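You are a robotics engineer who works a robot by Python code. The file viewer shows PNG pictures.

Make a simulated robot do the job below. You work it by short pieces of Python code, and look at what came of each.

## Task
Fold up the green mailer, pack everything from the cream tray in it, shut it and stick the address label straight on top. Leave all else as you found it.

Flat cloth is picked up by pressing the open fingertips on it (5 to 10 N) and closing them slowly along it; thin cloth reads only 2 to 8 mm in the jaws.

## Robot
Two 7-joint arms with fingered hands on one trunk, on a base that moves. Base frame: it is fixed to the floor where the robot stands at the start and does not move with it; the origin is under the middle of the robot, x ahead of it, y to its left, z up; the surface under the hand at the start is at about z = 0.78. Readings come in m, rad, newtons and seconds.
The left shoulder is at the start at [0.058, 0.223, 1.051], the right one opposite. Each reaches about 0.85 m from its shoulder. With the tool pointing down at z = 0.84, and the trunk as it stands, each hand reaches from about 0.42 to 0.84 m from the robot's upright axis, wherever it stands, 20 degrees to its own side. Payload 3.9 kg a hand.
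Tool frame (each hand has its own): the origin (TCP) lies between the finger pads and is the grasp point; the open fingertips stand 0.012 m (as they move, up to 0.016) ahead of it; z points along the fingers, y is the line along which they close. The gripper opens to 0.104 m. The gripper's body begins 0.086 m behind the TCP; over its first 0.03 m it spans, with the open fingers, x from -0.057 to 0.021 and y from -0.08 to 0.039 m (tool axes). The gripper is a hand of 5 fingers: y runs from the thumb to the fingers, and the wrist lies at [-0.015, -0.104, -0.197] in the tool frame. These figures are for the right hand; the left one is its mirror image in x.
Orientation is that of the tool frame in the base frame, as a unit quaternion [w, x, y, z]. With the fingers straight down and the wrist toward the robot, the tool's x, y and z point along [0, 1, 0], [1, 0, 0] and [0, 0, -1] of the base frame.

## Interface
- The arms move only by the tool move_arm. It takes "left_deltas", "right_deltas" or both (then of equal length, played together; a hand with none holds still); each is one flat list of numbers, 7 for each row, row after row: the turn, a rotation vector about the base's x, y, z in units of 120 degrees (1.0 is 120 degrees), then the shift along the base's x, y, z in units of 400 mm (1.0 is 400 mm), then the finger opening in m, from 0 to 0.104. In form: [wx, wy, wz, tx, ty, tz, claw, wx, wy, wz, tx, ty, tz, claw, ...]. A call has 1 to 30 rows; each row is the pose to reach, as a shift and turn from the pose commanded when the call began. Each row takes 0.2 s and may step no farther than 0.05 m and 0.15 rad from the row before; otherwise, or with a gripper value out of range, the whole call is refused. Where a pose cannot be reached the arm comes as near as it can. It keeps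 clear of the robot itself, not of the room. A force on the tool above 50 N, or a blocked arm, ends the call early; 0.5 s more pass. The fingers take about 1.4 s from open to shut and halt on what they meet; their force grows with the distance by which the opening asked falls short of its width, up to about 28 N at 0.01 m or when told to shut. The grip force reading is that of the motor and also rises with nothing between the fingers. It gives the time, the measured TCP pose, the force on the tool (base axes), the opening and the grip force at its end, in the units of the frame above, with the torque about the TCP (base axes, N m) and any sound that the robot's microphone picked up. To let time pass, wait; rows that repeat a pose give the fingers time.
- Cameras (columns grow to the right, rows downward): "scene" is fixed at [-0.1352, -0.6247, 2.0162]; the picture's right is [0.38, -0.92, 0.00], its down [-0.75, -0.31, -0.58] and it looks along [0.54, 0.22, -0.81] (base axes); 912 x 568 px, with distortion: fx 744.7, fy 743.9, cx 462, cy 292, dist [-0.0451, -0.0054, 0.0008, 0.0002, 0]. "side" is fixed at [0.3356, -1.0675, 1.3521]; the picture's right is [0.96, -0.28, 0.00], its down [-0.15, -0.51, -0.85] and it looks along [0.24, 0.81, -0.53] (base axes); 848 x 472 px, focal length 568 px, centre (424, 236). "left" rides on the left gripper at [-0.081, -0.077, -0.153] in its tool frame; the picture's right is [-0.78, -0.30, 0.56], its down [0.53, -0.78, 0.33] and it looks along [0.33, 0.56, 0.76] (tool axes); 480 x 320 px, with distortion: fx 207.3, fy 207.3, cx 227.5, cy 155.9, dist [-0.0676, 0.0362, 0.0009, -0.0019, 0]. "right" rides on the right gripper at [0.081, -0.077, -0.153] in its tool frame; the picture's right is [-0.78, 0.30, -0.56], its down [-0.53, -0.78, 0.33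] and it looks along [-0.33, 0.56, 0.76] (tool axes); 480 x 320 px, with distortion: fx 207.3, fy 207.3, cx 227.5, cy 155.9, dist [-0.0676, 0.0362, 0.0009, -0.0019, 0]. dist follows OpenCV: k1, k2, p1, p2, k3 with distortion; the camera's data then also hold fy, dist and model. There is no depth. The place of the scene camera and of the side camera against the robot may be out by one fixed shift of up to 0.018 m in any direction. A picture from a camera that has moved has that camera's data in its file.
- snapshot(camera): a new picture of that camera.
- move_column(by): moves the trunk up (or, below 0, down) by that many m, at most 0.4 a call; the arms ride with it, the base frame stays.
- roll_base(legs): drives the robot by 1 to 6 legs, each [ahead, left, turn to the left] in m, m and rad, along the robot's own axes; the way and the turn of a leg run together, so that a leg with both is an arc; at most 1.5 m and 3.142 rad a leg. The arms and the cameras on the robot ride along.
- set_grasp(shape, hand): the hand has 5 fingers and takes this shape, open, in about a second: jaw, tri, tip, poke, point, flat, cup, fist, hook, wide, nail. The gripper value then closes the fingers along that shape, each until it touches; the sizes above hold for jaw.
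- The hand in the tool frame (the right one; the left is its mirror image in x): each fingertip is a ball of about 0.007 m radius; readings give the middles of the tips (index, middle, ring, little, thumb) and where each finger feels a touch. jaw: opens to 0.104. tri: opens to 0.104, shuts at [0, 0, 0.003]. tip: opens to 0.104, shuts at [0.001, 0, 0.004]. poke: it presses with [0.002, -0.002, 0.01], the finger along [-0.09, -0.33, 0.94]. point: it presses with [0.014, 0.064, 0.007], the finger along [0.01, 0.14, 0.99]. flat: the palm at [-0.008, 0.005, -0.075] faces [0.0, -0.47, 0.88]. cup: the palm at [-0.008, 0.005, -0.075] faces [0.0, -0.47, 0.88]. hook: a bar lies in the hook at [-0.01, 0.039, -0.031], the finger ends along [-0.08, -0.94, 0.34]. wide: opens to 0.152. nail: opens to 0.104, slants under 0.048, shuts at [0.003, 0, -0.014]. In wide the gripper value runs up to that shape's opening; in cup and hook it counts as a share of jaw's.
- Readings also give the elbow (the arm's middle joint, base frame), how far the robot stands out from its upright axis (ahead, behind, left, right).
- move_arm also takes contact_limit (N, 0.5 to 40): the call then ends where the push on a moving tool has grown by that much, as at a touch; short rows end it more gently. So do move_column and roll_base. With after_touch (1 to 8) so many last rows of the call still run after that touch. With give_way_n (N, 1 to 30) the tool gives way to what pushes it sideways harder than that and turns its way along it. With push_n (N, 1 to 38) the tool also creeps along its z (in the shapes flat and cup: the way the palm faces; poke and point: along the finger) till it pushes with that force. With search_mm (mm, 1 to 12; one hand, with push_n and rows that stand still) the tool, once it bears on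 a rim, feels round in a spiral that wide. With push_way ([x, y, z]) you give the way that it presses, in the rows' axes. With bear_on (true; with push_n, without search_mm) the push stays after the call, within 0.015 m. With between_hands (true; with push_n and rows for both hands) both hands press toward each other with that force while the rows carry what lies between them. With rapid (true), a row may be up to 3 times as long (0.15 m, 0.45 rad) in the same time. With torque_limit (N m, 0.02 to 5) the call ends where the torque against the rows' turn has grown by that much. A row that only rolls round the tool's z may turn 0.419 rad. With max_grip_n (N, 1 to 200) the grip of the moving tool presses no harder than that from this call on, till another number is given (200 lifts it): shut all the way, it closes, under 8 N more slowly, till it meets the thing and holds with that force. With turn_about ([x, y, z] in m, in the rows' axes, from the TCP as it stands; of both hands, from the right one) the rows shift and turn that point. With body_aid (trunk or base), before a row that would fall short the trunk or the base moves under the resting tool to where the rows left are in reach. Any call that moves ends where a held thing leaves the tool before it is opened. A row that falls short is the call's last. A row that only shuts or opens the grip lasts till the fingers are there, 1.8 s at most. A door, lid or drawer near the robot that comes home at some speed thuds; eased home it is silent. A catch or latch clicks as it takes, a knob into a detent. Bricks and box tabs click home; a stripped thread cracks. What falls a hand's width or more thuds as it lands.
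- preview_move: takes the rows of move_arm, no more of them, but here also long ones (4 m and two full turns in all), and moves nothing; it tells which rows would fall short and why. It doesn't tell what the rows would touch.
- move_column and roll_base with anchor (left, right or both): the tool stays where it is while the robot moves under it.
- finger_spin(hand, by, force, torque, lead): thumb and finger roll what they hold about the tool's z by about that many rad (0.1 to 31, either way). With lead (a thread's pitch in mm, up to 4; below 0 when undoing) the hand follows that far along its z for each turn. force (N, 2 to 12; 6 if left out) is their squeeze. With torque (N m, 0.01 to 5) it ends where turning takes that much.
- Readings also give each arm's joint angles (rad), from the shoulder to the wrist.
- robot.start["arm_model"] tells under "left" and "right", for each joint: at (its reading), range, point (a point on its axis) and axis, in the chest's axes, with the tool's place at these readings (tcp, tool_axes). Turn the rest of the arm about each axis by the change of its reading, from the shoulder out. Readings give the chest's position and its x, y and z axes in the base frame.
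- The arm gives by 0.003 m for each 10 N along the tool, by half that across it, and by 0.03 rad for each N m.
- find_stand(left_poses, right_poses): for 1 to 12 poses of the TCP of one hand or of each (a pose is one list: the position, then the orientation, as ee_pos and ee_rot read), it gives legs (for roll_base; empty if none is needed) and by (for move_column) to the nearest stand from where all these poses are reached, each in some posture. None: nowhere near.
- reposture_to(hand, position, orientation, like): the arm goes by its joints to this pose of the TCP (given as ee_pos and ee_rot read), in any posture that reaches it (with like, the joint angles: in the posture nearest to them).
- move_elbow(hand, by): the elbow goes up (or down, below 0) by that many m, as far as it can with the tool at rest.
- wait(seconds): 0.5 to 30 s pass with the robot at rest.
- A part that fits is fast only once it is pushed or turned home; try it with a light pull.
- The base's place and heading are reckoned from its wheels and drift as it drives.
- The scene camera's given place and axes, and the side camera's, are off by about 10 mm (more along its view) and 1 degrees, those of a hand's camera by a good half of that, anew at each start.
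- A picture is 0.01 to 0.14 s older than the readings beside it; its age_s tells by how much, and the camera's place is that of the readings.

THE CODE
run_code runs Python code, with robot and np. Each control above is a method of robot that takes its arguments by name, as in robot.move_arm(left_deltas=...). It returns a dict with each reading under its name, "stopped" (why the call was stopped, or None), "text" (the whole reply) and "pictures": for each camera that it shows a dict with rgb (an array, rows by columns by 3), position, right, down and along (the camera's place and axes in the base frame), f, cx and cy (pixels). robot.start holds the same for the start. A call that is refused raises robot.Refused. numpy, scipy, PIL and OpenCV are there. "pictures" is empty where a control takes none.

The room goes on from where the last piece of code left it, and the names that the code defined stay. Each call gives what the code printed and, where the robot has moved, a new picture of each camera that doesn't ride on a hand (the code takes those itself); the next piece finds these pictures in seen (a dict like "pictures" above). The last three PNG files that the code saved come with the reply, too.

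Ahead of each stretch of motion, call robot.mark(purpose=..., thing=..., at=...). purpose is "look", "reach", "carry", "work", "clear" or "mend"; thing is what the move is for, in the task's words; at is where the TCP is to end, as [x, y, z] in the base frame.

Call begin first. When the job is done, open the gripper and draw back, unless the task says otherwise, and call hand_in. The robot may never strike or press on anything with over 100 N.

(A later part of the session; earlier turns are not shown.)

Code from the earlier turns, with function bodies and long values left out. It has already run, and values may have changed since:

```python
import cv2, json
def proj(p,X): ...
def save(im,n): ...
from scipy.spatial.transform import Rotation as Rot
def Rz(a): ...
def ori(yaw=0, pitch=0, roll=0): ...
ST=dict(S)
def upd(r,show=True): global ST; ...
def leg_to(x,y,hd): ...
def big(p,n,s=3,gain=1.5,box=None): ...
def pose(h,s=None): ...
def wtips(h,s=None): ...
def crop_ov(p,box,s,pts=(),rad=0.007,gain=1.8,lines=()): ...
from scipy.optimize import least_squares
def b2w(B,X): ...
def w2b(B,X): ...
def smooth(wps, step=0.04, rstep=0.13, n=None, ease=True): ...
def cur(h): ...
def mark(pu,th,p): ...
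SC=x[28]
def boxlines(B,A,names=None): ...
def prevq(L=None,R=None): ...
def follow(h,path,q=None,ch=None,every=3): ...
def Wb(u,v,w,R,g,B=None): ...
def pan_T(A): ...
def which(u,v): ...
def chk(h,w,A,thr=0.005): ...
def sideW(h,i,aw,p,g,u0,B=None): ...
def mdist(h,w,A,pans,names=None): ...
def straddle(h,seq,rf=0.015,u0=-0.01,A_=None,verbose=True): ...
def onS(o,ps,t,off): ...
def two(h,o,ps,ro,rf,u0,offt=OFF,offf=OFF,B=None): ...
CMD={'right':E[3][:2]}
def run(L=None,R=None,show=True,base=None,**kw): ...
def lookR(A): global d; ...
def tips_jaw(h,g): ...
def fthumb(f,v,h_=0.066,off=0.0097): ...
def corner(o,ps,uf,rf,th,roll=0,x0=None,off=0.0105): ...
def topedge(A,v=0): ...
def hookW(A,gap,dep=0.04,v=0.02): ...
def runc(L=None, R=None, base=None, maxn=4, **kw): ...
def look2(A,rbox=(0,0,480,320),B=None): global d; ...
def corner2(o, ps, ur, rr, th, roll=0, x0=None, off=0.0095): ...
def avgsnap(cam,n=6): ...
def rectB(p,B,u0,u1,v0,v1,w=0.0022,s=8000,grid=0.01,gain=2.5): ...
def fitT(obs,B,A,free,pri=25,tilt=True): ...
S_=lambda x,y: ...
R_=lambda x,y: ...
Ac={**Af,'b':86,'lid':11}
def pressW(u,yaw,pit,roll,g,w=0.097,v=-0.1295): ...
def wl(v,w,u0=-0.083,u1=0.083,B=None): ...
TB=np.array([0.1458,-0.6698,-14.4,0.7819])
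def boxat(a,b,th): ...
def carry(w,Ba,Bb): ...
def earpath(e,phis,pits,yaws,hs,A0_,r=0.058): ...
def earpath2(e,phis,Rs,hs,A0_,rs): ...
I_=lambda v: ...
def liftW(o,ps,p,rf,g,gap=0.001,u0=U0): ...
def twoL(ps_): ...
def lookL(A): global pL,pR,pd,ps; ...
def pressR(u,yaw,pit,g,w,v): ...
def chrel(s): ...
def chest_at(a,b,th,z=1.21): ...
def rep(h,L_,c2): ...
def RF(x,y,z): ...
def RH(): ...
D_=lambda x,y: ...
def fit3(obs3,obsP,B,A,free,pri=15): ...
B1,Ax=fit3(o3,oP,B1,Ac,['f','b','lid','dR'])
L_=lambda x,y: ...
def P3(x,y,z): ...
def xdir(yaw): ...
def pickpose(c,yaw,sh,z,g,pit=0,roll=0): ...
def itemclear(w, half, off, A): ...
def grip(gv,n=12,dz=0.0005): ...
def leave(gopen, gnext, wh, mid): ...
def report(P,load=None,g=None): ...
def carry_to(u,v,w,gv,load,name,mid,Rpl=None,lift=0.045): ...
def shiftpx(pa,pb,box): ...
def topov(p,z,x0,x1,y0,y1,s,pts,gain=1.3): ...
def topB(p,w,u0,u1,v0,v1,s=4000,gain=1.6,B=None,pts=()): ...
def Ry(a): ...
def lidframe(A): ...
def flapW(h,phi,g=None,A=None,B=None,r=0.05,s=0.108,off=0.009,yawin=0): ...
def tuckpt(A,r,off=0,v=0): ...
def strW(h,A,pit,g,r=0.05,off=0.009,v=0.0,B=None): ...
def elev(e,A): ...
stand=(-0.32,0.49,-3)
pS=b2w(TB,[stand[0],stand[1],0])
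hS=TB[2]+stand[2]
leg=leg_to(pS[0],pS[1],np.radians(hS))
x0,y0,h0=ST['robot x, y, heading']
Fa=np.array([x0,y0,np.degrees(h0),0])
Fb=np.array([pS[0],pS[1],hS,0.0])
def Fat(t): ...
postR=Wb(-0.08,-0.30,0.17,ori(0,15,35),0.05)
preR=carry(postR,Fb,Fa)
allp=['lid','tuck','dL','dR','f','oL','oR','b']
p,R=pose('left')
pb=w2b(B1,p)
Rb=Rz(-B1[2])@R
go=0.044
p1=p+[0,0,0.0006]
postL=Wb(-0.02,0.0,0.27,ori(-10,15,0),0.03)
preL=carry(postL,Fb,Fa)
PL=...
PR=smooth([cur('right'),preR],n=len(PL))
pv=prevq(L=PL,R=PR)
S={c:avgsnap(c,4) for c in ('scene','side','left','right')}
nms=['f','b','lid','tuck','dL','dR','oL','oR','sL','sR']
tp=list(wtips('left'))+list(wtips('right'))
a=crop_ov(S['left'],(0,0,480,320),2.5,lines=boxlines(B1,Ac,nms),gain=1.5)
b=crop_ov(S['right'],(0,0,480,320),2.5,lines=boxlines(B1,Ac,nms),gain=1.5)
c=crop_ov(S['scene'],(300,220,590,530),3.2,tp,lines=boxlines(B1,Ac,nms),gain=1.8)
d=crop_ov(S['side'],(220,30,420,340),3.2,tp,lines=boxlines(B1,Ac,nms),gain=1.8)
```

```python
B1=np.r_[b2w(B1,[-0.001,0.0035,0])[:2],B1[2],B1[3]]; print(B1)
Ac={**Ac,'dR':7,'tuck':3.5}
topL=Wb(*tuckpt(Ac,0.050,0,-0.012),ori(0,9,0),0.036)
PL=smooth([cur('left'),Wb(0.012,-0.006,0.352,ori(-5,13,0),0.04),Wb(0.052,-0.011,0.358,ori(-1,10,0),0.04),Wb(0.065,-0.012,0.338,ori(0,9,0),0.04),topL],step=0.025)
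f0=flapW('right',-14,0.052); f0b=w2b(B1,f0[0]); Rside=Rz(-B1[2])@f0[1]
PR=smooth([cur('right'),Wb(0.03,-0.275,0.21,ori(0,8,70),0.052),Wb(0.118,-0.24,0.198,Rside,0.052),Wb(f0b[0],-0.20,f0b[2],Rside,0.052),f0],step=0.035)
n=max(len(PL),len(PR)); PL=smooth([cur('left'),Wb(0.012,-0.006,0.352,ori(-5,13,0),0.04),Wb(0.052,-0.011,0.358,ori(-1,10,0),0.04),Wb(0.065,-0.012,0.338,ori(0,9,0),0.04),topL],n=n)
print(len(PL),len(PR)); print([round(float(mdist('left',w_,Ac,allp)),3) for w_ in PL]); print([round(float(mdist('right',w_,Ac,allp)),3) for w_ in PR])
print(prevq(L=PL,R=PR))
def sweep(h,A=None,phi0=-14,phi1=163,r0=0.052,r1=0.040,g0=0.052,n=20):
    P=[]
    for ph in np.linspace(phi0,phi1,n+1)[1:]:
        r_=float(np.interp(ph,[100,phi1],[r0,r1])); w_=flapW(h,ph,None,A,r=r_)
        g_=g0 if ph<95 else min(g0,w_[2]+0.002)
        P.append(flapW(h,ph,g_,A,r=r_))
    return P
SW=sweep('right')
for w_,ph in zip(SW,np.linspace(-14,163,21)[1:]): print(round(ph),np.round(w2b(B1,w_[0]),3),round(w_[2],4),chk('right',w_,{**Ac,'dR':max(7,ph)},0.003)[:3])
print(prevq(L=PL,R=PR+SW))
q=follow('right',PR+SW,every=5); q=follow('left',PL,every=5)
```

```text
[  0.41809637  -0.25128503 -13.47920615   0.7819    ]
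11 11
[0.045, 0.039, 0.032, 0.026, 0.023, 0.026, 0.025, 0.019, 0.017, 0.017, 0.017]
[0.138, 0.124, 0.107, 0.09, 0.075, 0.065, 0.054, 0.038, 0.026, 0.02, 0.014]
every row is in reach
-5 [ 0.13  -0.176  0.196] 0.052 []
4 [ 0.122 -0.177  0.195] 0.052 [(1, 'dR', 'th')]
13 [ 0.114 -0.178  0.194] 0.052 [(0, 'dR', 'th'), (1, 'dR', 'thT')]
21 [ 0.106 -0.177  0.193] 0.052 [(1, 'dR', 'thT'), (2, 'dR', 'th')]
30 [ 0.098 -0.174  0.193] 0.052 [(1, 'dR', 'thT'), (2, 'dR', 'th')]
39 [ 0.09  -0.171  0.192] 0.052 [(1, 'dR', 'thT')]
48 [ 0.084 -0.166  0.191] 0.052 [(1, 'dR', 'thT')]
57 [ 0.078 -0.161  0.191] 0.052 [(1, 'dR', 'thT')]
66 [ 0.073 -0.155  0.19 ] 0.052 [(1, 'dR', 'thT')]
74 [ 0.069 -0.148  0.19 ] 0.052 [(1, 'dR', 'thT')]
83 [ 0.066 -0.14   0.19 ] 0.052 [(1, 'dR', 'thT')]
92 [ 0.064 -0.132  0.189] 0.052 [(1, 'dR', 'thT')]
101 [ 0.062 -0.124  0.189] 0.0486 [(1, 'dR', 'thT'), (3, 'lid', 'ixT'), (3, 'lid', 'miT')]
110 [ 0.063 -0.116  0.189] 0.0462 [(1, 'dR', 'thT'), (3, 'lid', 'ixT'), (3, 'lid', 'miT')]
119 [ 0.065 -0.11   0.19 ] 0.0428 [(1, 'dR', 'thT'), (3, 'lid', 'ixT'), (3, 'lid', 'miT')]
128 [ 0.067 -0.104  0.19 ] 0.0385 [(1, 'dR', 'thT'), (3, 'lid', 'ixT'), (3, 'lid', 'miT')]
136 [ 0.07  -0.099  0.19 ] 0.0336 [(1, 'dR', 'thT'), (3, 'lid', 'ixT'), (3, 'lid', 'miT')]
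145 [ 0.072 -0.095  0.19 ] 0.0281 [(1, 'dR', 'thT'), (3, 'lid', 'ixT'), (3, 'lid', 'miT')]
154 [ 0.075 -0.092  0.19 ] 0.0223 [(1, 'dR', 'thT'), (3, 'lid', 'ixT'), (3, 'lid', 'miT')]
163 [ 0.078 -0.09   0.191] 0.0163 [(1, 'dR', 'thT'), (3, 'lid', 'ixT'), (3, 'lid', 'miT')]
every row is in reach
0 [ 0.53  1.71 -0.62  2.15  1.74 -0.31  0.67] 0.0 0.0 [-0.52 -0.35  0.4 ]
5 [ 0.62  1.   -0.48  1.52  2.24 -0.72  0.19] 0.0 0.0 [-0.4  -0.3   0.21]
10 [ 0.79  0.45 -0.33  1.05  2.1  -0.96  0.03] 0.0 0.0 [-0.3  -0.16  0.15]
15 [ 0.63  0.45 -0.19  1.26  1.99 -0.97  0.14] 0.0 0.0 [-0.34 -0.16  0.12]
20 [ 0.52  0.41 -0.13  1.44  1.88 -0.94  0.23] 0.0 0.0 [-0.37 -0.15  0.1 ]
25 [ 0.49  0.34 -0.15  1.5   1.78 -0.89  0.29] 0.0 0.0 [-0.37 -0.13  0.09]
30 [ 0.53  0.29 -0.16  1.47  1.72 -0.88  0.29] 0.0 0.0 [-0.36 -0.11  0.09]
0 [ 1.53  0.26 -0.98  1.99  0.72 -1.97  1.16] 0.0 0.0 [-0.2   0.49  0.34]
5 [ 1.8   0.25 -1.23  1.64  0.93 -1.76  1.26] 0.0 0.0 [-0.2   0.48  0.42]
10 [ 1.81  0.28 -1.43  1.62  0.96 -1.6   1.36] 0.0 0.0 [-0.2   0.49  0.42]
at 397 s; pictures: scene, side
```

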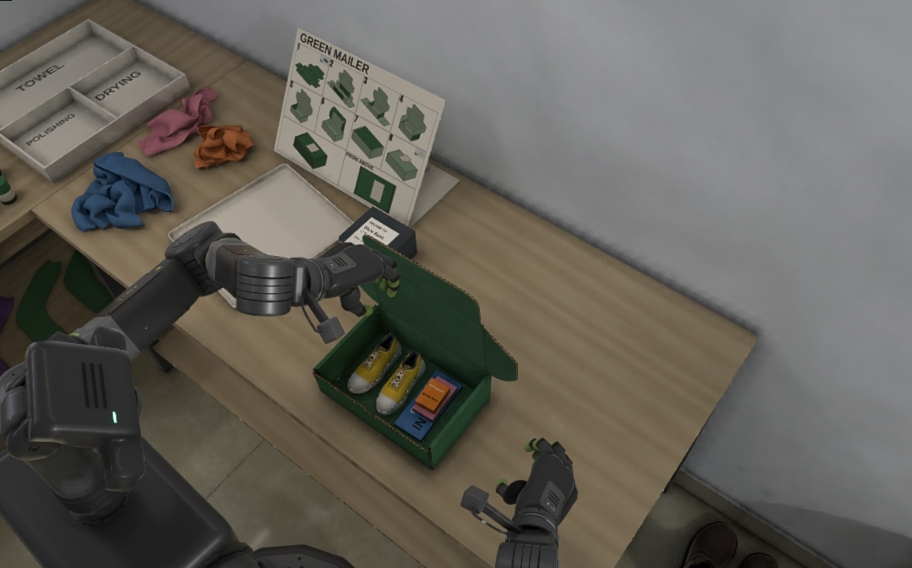

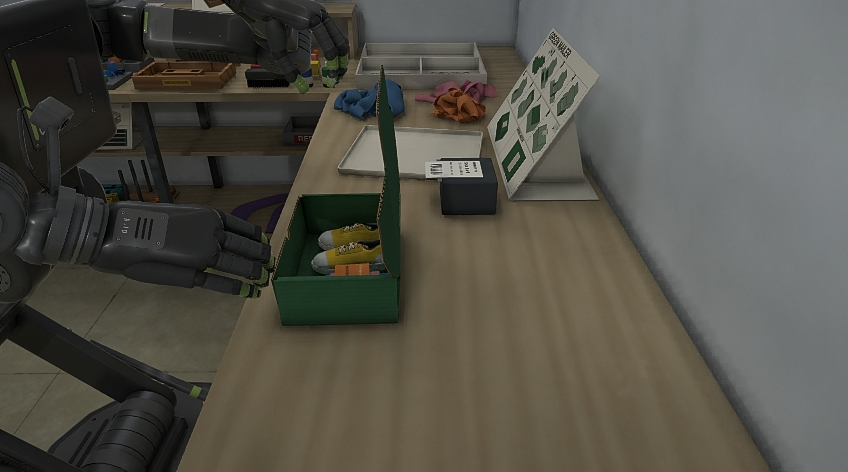

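```python
mark('reach','mailer lid and right dust flap',f0[0])
r=run(L=PL,R=PR)
if not r['stopped']:
    r=run(L=[(topL[0],topL[1],0.0)],base='cmd',max_grip_n=16)
print(ST.get('left_touch'),ST['left_fingertips'])
S={c:avgsnap(c,3) for c in ('scene','side','left','right')}
tp=list(wtips('left'))+list(wtips('right'))
a=crop_ov(S['left'],(0,0,480,320),1.7,lines=boxlines(B1,Ac,nms),gain=1.5); b=crop_ov(S['right'],(0,0,480,320),1.7,lines=boxlines(B1,Ac,nms),gain=1.5)
save(np.hstack([a,b]),'a.png')
c=crop_ov(S['scene'],(300,220,590,530),3.2,tp,lines=boxlines(B1,Ac,nms),gain=1.8); d=crop_ov(S['side'],(260,30,460,340),3.2,tp,lines=boxlines(B1,Ac,nms),gain=1.8)
save(np.hstack([c,d]),'c.png')
```

```text
t 400.0 stopped: None
  left [0.4827, -0.281, 1.0819] F [-0.6, 0.0, 1.1] M [0.03, 0.02, -0.01] g 0.0357 0.1 el [0.3756, 0.05, 1.1595]
  right [0.5121, -0.4476, 0.9801] F [-0.6, -0.6, -1.1] M [0.0, 0.0, 0.01] g 0.0505 0.0 el [0.0677, -0.557, 0.9535]
  | left joints allow a turn about the tool's z of: [2.443, -1.571]
  | right joints allow a turn about the tool's z of: [1.745, -0.698]
t 402.1 stopped: None
  left [0.4823, -0.2805, 1.0842] F [0.6, 1.0, -0.1] M [0.06, 0.02, -0.15] g 0.0002 15.9 el [0.3756, 0.05, 1.1595]
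  right [0.5113, -0.4473, 0.981] F [-0.2, 0.6, 0.1] M [-0.01, -0.01, -0.03] g 0.0505 0.0 el [0.0639, -0.5537, 0.957]
  | left_touch: [[-0.0059, -0.0007, 0.0027], [0.0116, -0.0008, 0.0041], [0.0277, -0.0008, 0.0004], [0.0433, -0.0001, -0.0126], [-0.0005, -0.0046, 0.0018]]
  | left joints allow a turn about the tool's z of: [2.443, -1.571]
[[-0.0059, -0.0007, 0.0027], [0.0116, -0.0008, 0.0041], [0.0277, -0.0008, 0.0004], [0.0433, -0.0001, -0.0126], [-0.0005, -0.0046, 0.0018]] [[-0.0046, 0.0038, 0.0032], [0.0128, 0.004, 0.0045], [0.0267, 0.0047, 0.0005], [0.0427, 0.003, -0.0119], [-0.0005, -0.009, 0.0015]]
at 402 s; pictures: scene, side, a.png, c.png
```

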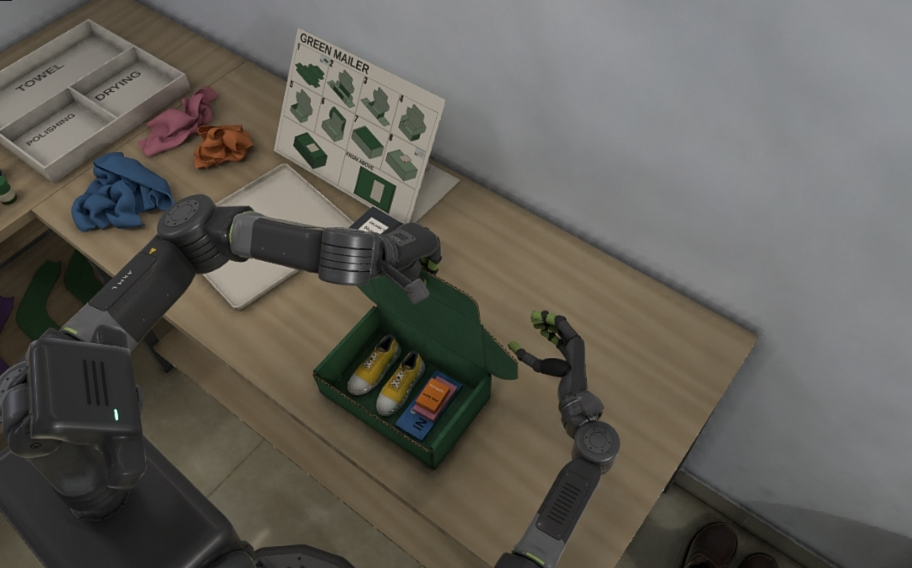

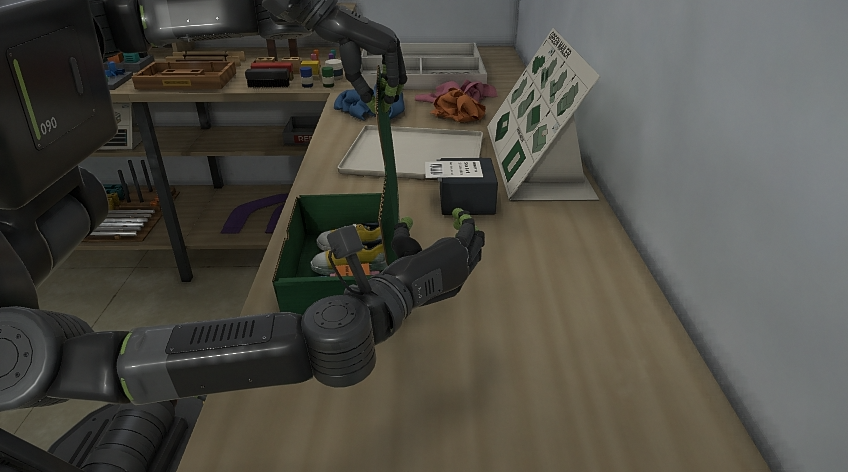

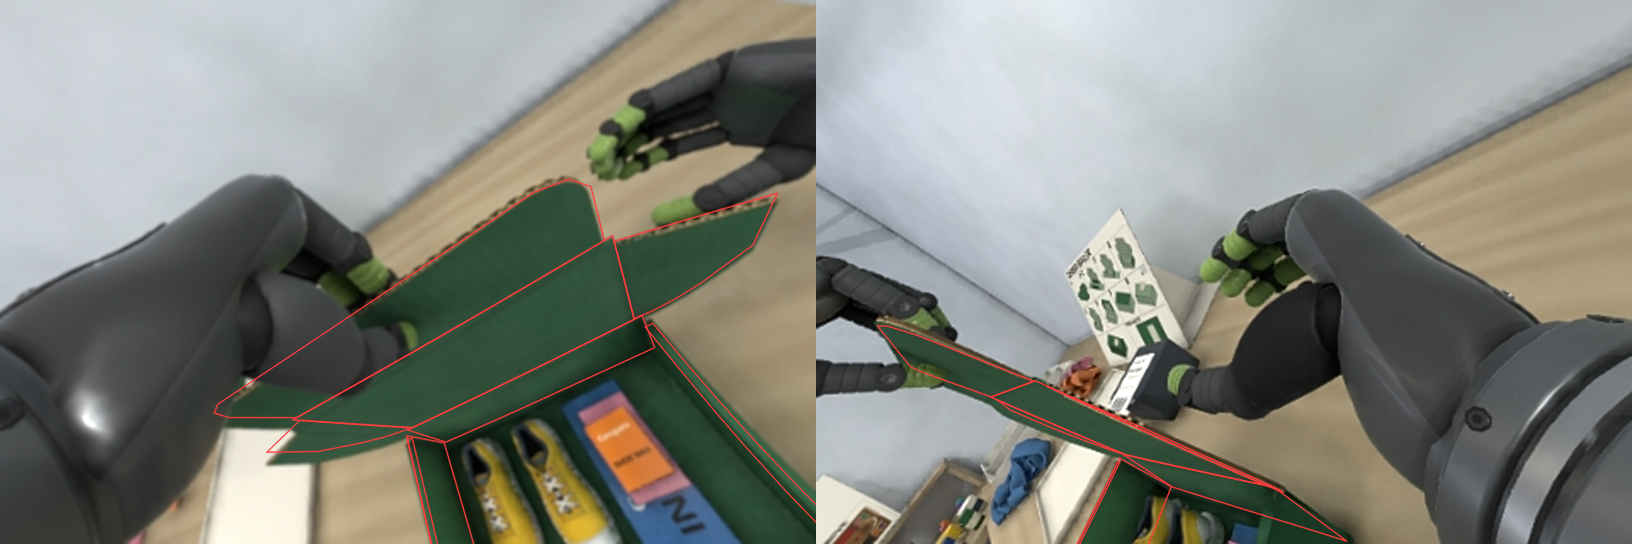

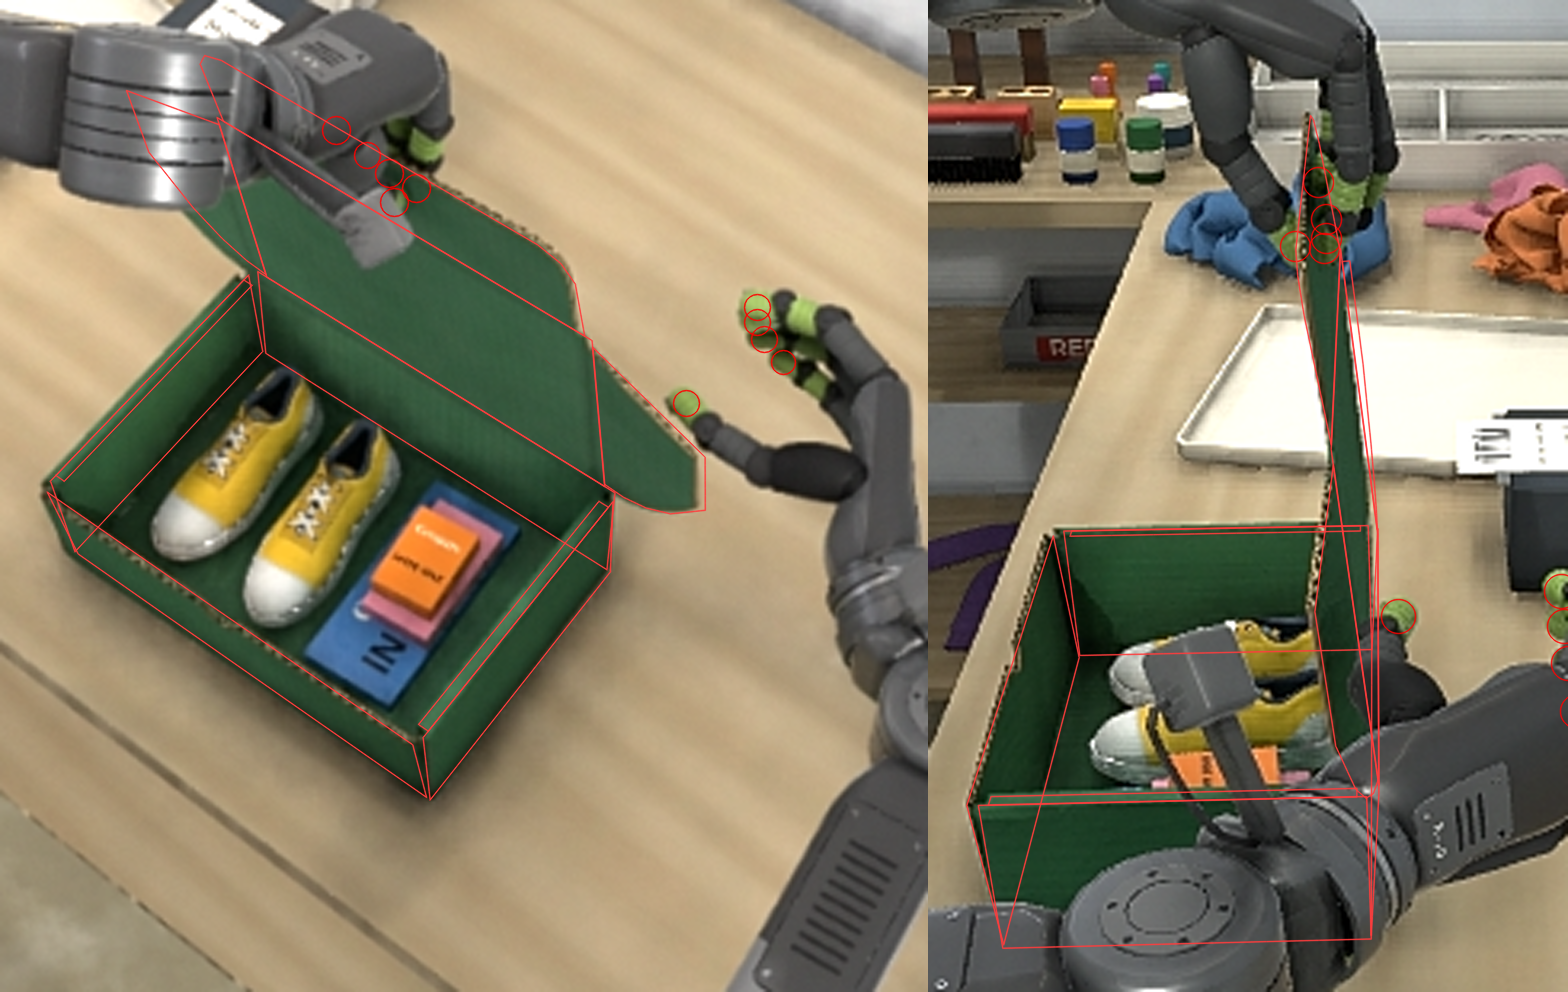

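```python
Ac={**Ac,'lid':Ac['lid']+0.6,'dL':6}
SW=sweep('right',n=18)
mark('work','right dust flap',SW[-1][0])
r=runc(R=SW,base='cmd',max_grip_n=6)
print(ST.get('right_touch'),ST['right_fingertips'])
S={c:avgsnap(c,3) for c in ('scene','side','left','right')}
A_={**Ac,'dR':163}
def look(A_,B=None,sb=(300,220,590,530),db=(260,30,460,340),cams=True,gain=1.5):
    global S
    B=B1 if B is None else B
    S={c:avgsnap(c,3) for c in ('scene','side','left','right')}
    tp=list(wtips('left'))+list(wtips('right')); L_=boxlines(B,A_,nms) if A_ is not None else []
    a=crop_ov(S['left'],(0,0,480,320),1.9,lines=L_,gain=gain); b=crop_ov(S['right'],(0,0,480,320),1.9,lines=L_,gain=gain)
    save(np.hstack([a,b]),'a.png')
    c=crop_ov(S['scene'],sb,3.2,tp,lines=L_,gain=1.8); d=crop_ov(S['side'],db,3.2,tp,lines=L_,gain=1.8)
    save(np.hstack([c,d]),'c.png')
look(A_)
```

```text
t 406.2 stopped: stopped in row 18 (right hand): the held thing left the tool; the commanded pose is now the measured one
  left [0.4833, -0.2795, 1.0822] F [-1.2, 0.4, 1.3] M [-0.03, 0.02, -0.08] g 0.0002 16.0 el [0.3756, 0.05, 1.1595]
  right [0.4672, -0.3581, 0.9724] F [1.9, 1.0, 0.5] M [0.0, -0.05, 0.04] g 0.0262 5.8 el [0.0184, -0.5568, 0.927]
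  | left_touch: [[-0.0061, 0.0012, 0.0038], [0.0112, -0.0006, 0.0038], [0.0272, -0.0031, 0.0004], [0.0418, -0.0026, -0.0134], [0.0003, -0.0027, 0.0035]]
  | right_touch: [[0.0059, 0.0125, 0.0026], [-0.0105, 0.012, 0.0031], [-0.027, 0.0121, 0.0003], [-0.0423, 0.0117, -0.0137], [-0.0001, -0.0134, 0.0054]]
  | right joints allow a turn about the tool's z of: [2.443, -1.396]
  | stopped in row 18 (right hand): the held thing left the tool; the commanded pose is now the measured one
t 407.4 stopped: None
  left [0.4829, -0.2792, 1.0822] F [-0.7, -0.7, 0.6] M [-0.01, 0.04, -0.07] g 0.0002 15.5 el [0.3735, 0.0521, 1.1574]
  right [0.4698, -0.357, 0.9734] F [-0.4, -0.1, 0.8] M [0.04, 0.02, -0.02] g 0.0181 5.2 el [0.0236, -0.5529, 0.9268]
  | left_touch: [[-0.0062, 0.0009, 0.0034], [0.0106, -0.001, 0.0035], [0.0271, -0.0028, 0.0004], [0.0428, -0.0024, -0.0126], [0.0014, -0.0032, 0.0029]]
  | right_touch: [[0.0061, 0.0087, 0.0024], [-0.0114, 0.0085, 0.0033], -, -, [0.0001, -0.0089, 0.0045]]
  | right joints allow a turn about the tool's z of: [2.443, -1.396]
[[0.0061, 0.0087, 0.0024], [-0.0114, 0.0085, 0.0033], None, None, [0.0001, -0.0089, 0.0045]] [[0.0058, 0.0141, 0.0039], [-0.0104, 0.0138, 0.0027], [-0.0275, 0.0144, 0.0003], [-0.0425, 0.0135, -0.0123], [0.0, -0.014, 0.0021]]
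at 407 s; pictures: scene, side, a.png, c.png
```

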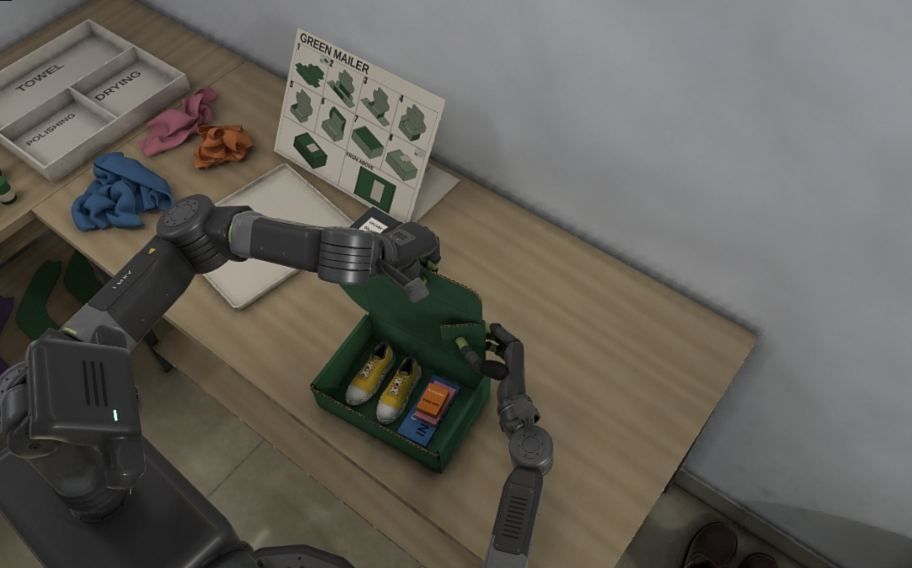

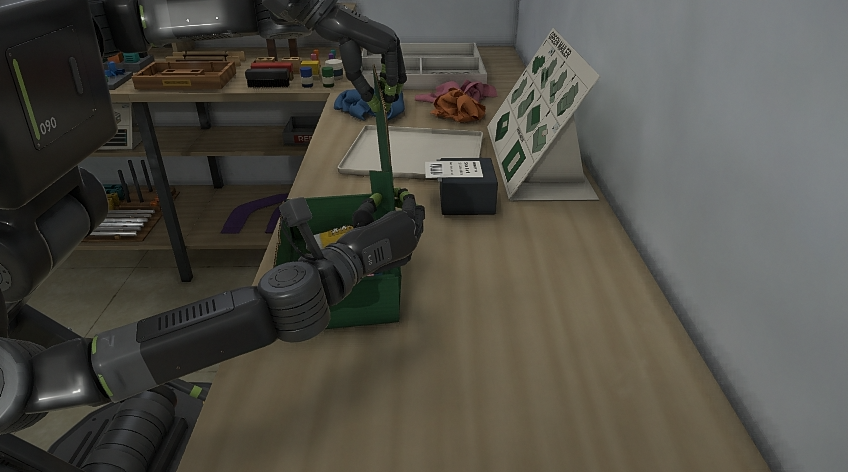

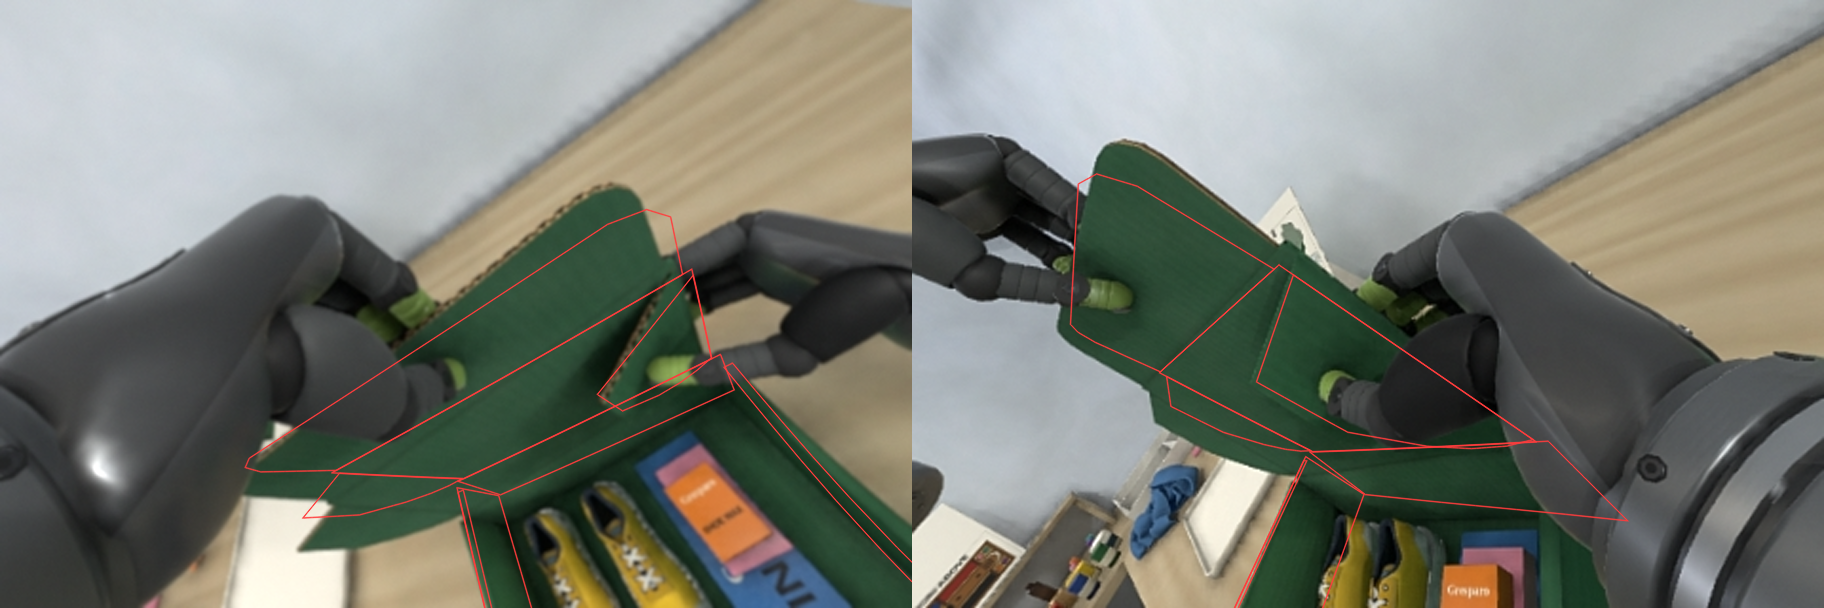

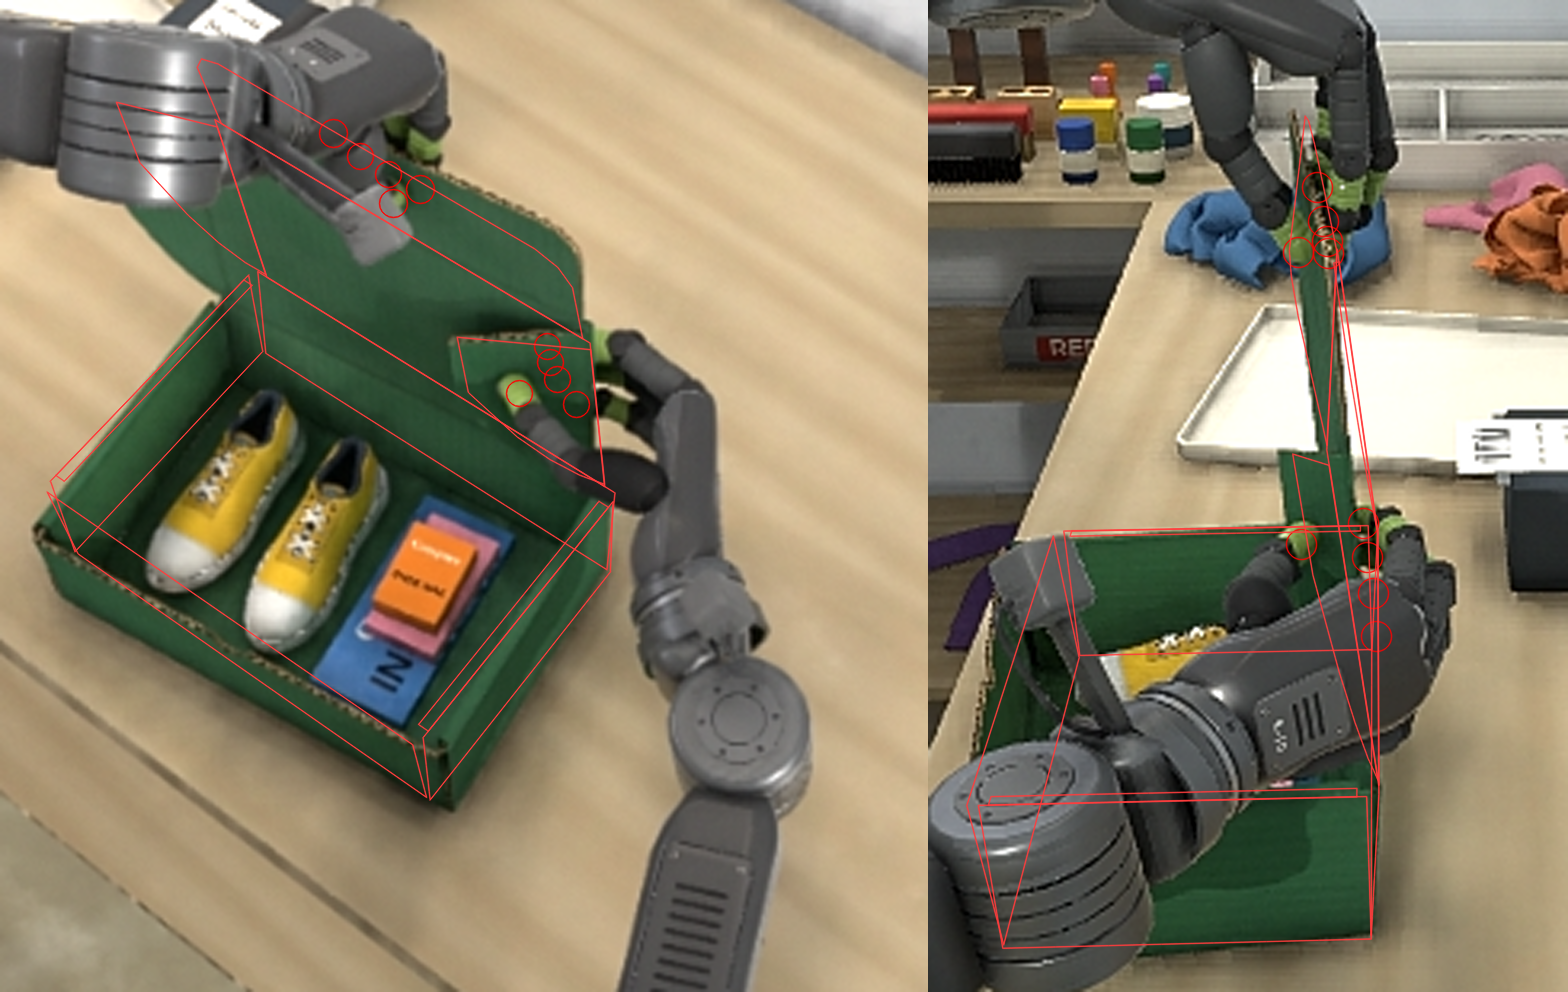

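```python
def grid_im(p,box,s,gain=1.8,step=10):
    im=big(p,None,s,gain,box).copy()
    for x in range((box[0]//step+1)*step,box[2],step):
        X=int((x-box[0]+0.5)*s-0.5); cv2.putText(im,str(x),(X-12,12),0,0.38,(255,255,0),1) if x%(2*step)==0 else None
        for y in range((box[1]//step+1)*step,box[3],step):
            Y=int((y-box[1]+0.5)*s-0.5); cv2.circle(im,(X,Y),1,(255,255,0),-1)
    for y in range((box[1]//step+1)*step,box[3],step):
        if y%(2*step)==0: cv2.putText(im,str(y),(2,int((y-box[1]+0.5)*s)+4),0,0.38,(255,255,0),1)
    return im
save(grid_im(S['scene'],(295,265,515,485),5.5,2.2),'a.png')
save(grid_im(S['left'],(100,80,480,320),3.6,1.9),'b.png')
save(grid_im(S['side'],(250,50,430,340),4,2.2),'c.png')
```

```text
at 407 s; pictures: a.png, b.png, c.png
```

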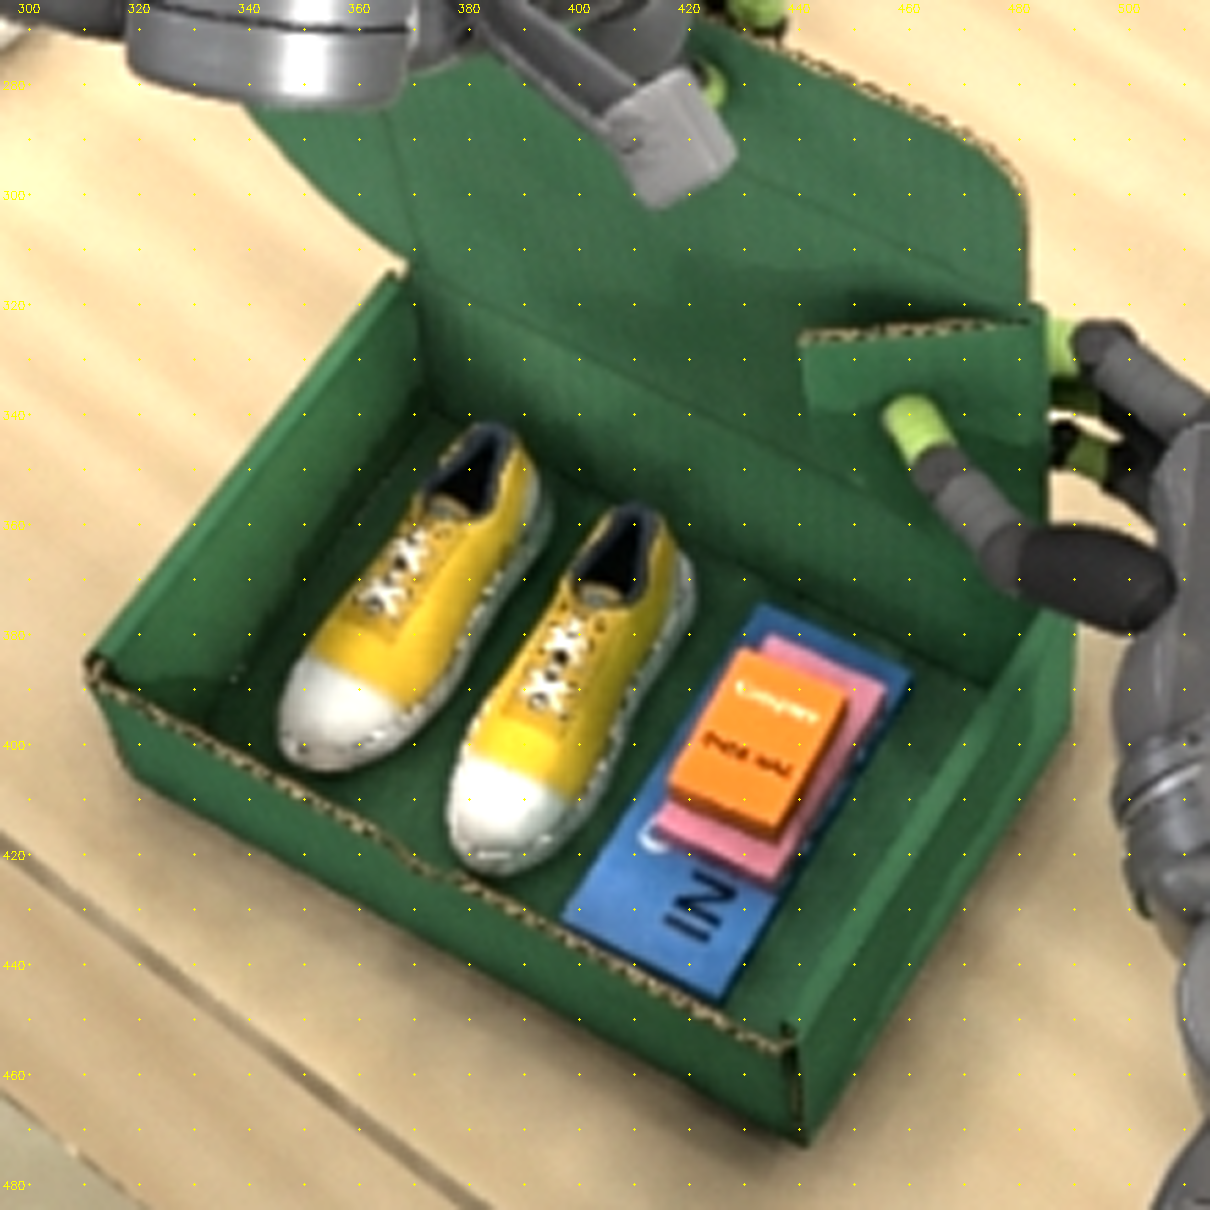

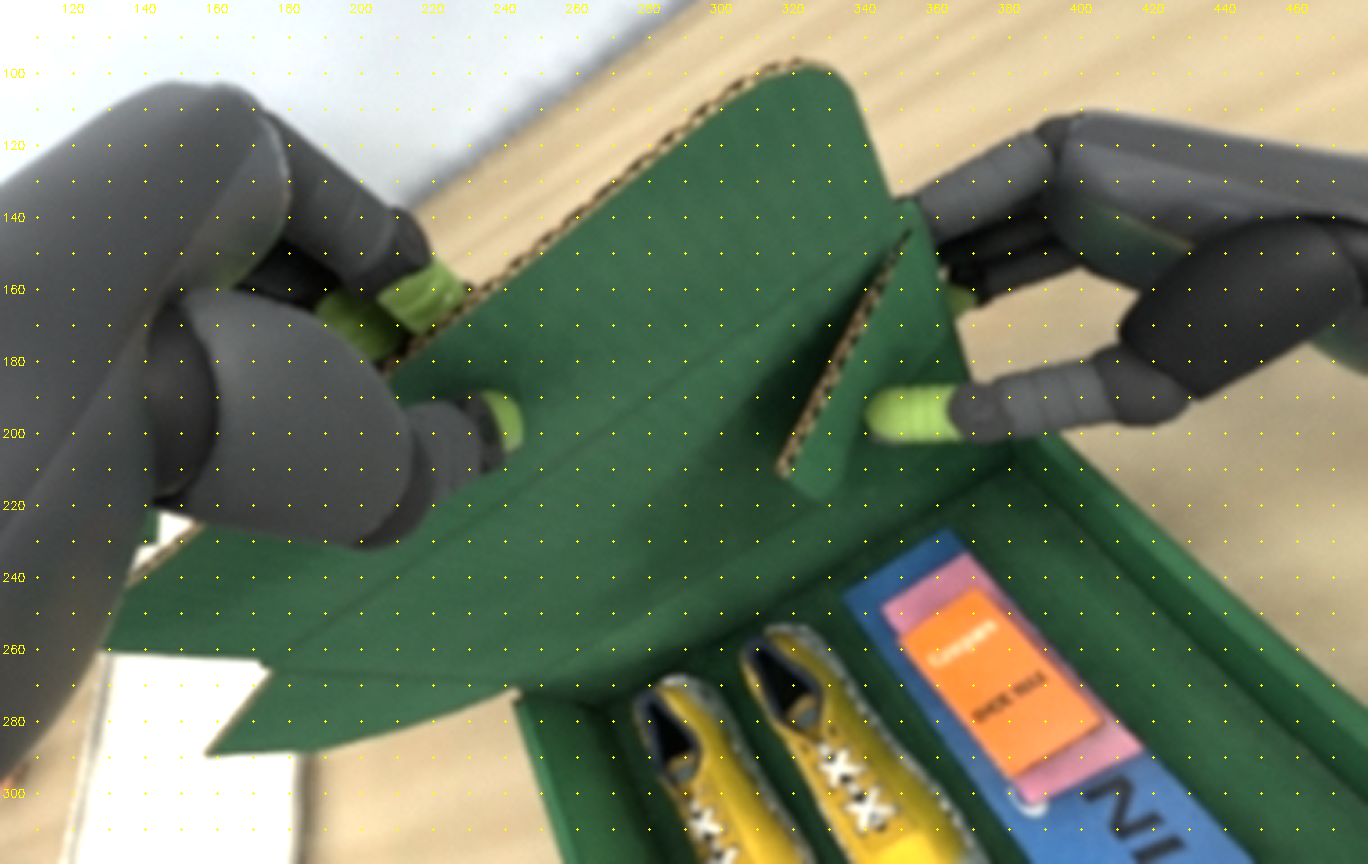

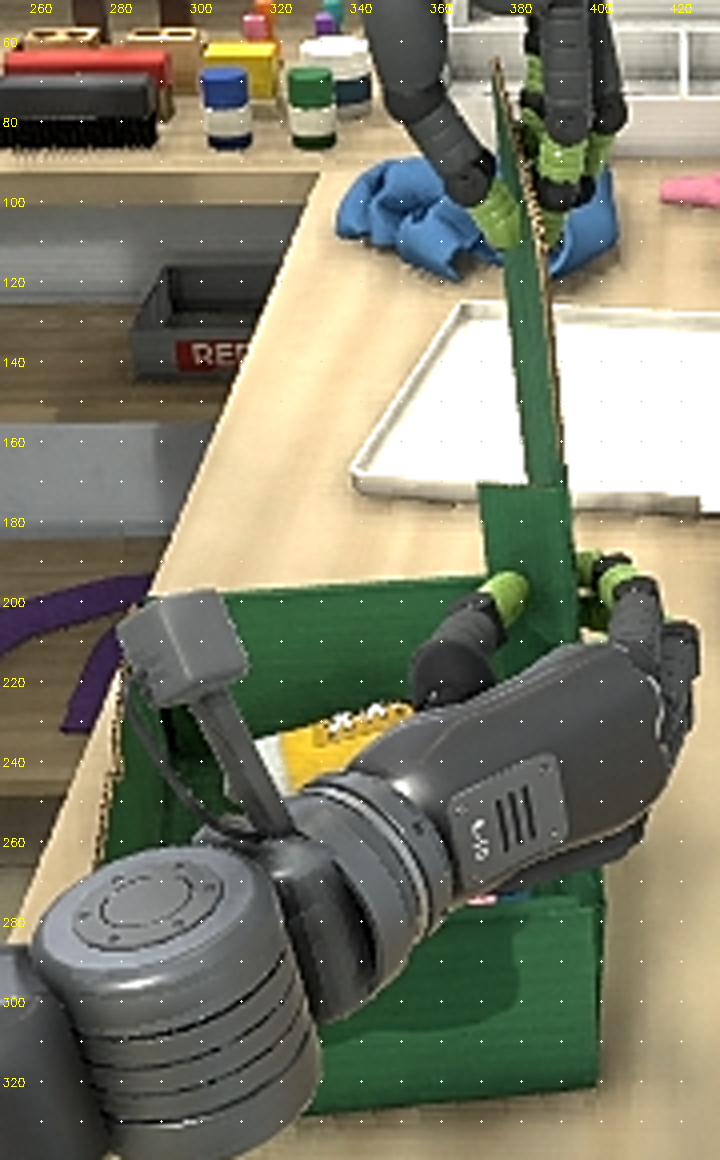

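```python
def PX(box,s): return lambda x,y:np.array([(x+0.5)/s-0.5+box[0],(y+0.5)/s-0.5+box[1]])
def fit6(obs,B,A,free,pri=20,tilt=True):
    def pts(x):
        B_=np.r_[x[:3],B[3]]; A_={**A,**dict(zip(free,x[6:]))}; T_=pan_T(A_)
        Rt=Rot.from_euler('xy',[x[3],x[4]],degrees=True).as_matrix(); o=[]
        for p,q,px in obs:
            Xb=np.array(q,float) if len(q)==3 else (T_[which(*q)]@[q[0],q[1],0.001,1])[:3]*SC
            o.append(b2w(B_,Rt@Xb+[0,0,x[5]]))
        return B_,A_,o
    x0=np.r_[B[:3],0,0,0,[A.get(k,0) for k in free]]; k_=1 if tilt else 1e3
    def f(x):
        B_,A_,X=pts(x)
        return np.r_[np.concatenate([(proj(o[0],X_)-np.array(o[2]))*(1 if o[0]['f']>400 else 0.5) for o,X_ in zip(obs,X)]),k_*x[3]/5,k_*x[4]/5,k_*x[5]/0.01,(x[6:]-x0[6:])/pri]
    s=least_squares(f,x0,loss='soft_l1',x_scale=np.r_[0.002,0.002,1,1,1,0.002,[2]*len(free)]); B_,A_,X=pts(s.x)
    print('B',np.round(B_,4),'T',np.round(w2b(TB,B_[[0,1,3]])[:2],3),round(B_[2]-TB[2],1),'tilt',np.round(s.x[3:5],1),'dz',round(s.x[5],4),{k:round(float(A_[k]),1) for k in free},'res',np.round(np.linalg.norm(s.fun[:2*len(obs)].reshape(-1,2),axis=1),1)); return B_,A_
a=PX((295,265),5.5); b=PX((100,80),3.6); c=PX((250,50),4); sc,lf,sd=S['scene'],S['left'],S['side']
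obs=[(sc,(-.170,.1305),a(92,682)),(sc,(-.170,-.1305),a(792,1050)),(sc,(-.088,-.133,0),a(806,1146)),(sc,(-.088,.133,0),a(135,778)),(sc,(.088,-.133,0),a(1071,728)),
 (sc,(.088,.132,.086),a(392,272)),(sc,(.341,-.1234),a(1038,305)),(sc,(.308,-.198),a(800,340)),(sc,(.1711,.1234),a(412,270)),
 (lf,(.308,-.198),b(782,472)),(lf,(.341,-.1234),b(908,200)),(lf,(.308,.198),b(207,755)),(lf,(.334,.1236),b(270,672)),(lf,(.088,.132,.086),b(515,703)),
 (sd,(.088,-.133,0),c(597,1087)),(sd,(.341,-.1234),c(563,468)),(sd,(.308,-.198),c(480,484)),(sd,(.416,.105),c(496,60))]
Bn,An=fit6(obs,B1,{**Ac,'dR':160},['lid','tuck','dR','dL','b'])
```

```text
B [ 0.4026 -0.2544 -6.7107  0.7819] T [0.145 0.466] 7.7 tilt [-0.3  1. ] dz 0.0025 {'lid': 9.2, 'tuck': -3.1, 'dR': 158.8, 'dL': -0.2, 'b': 85.4} res [0.5 1.6 1.1 2.  0.6 0.4 1.1 0.2 2.8 0.7 0.9 0.3 1.  1.3 0.5 0.5 0.5 0.5]
at 407 s; pictures: none, as the robot has not moved
```

```python
B1=Bn.copy(); Ac={**Ac,'lid':9.2,'tuck':0,'dR':159,'dL':2,'b':85.6}
r=robot.snapshot(camera='left'); print(r['text']); upd(r,False)
H,d,n=lidframe(Ac); 
for h in ('left','right'):
    T_=w2b(B1,wtips(h)); print(h,np.round(np.c_[(T_-H)@d,T_[:,1],(T_-H)@n],4))
print(Rot.from_matrix(Rz(-B1[2])@pose('right')[1]@Rside.T).as_rotvec(degrees=True))
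```

```text
taken
left [[ 0.2139 -0.0225 -0.0124]
 [ 0.2126 -0.0031 -0.0135]
 [ 0.2166  0.0128 -0.0141]
 [ 0.228   0.0275 -0.014 ]
 [ 0.2132 -0.0148  0.0006]]
right [[ 0.1148 -0.0917 -0.009 ]
 [ 0.0986 -0.093  -0.0089]
 [ 0.0816 -0.0956 -0.0096]
 [ 0.0667 -0.1082 -0.0076]
 [ 0.1085 -0.0904  0.019 ]]
[ 0.00984311 -0.62360464 -6.3349634 ]
at 407 s; pictures: none, as the robot has not moved
```

```python
def sweep2(h,A,phis,rs,gs=None,g0=0.052,B=None,s=0.108):
    P=[]
    for ph,r_ in zip(phis,rs):
        w_=flapW(h,ph,None,A,B,r=r_,s=s); g_=g0 if ph<92 else min(g0,w_[2])
        P.append(flapW(h,ph,g_,A,B,r=r_,s=s))
    return P
f0L=flapW('left',-16,0.052,r=0.062); fb=w2b(B1,f0L[0]); RsL=Rz(-B1[2])@f0L[1]
p,R=pose('left'); pb=w2b(B1,p); print(np.round(pb,3),np.round(fb,3))
PL=smooth([(p,R,0.04),Wb(pb[0]+0.003,0.05,0.322,ori(-3,8,-12),0.046),Wb(0.08,0.14,0.315,ori(0,6,-38),0.052),Wb(0.112,0.195,0.275,ori(0,2,-66),0.052),Wb(fb[0],0.195,0.225,ori(0,0,-85),0.052),f0L],step=0.035)
print(len(PL),[round(float(mdist('left',w_,Ac,allp)),3) for w_ in PL])
phis=np.linspace(-16,80,10)[1:]; SW1=sweep2('left',Ac,phis,np.interp(phis,[0,80],[0.062,0.052]))
print(prevq(L=PL+SW1)); q=follow('left',PL+SW1,every=4)
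```

```text
[ 0.083 -0.015  0.3  ] [0.144 0.182 0.196]
14 [0.01, 0.01, 0.011, 0.014, 0.017, 0.024, 0.035, 0.049, 0.051, 0.039, 0.029, 0.024, 0.02, 0.015]
every row is in reach
0 [ 1.67  0.33 -1.21  1.69  0.86 -1.71  1.29] 0.0 0.0 [-0.2   0.51  0.38]
4 [ 1.51  0.82 -1.04  2.    1.03 -1.39  1.47] 0.0 0.0 [-0.28  0.65  0.34]
8 [ 1.08  1.2  -0.87  1.95  1.37 -0.62  1.3 ] 0.0 0.0 [-0.4   0.72  0.3 ]
12 [ 0.57  0.89 -0.48  1.61  2.16 -0.44  0.36] 0.0 0.0 [-0.4   0.67  0.18]
16 [ 0.33  0.72 -0.22  1.68  2.08 -0.51  0.25] 0.0 0.0 [-0.43  0.63  0.12]
20 [ 0.23  0.69 -0.2   1.82  1.92 -0.45  0.37] 0.0 0.0 [-0.45  0.63  0.11]
22 [ 0.24  0.67 -0.24  1.86  1.83 -0.41  0.44] 0.0 0.0 [-0.45  0.62  0.11]
at 407 s; pictures: scene, side
```

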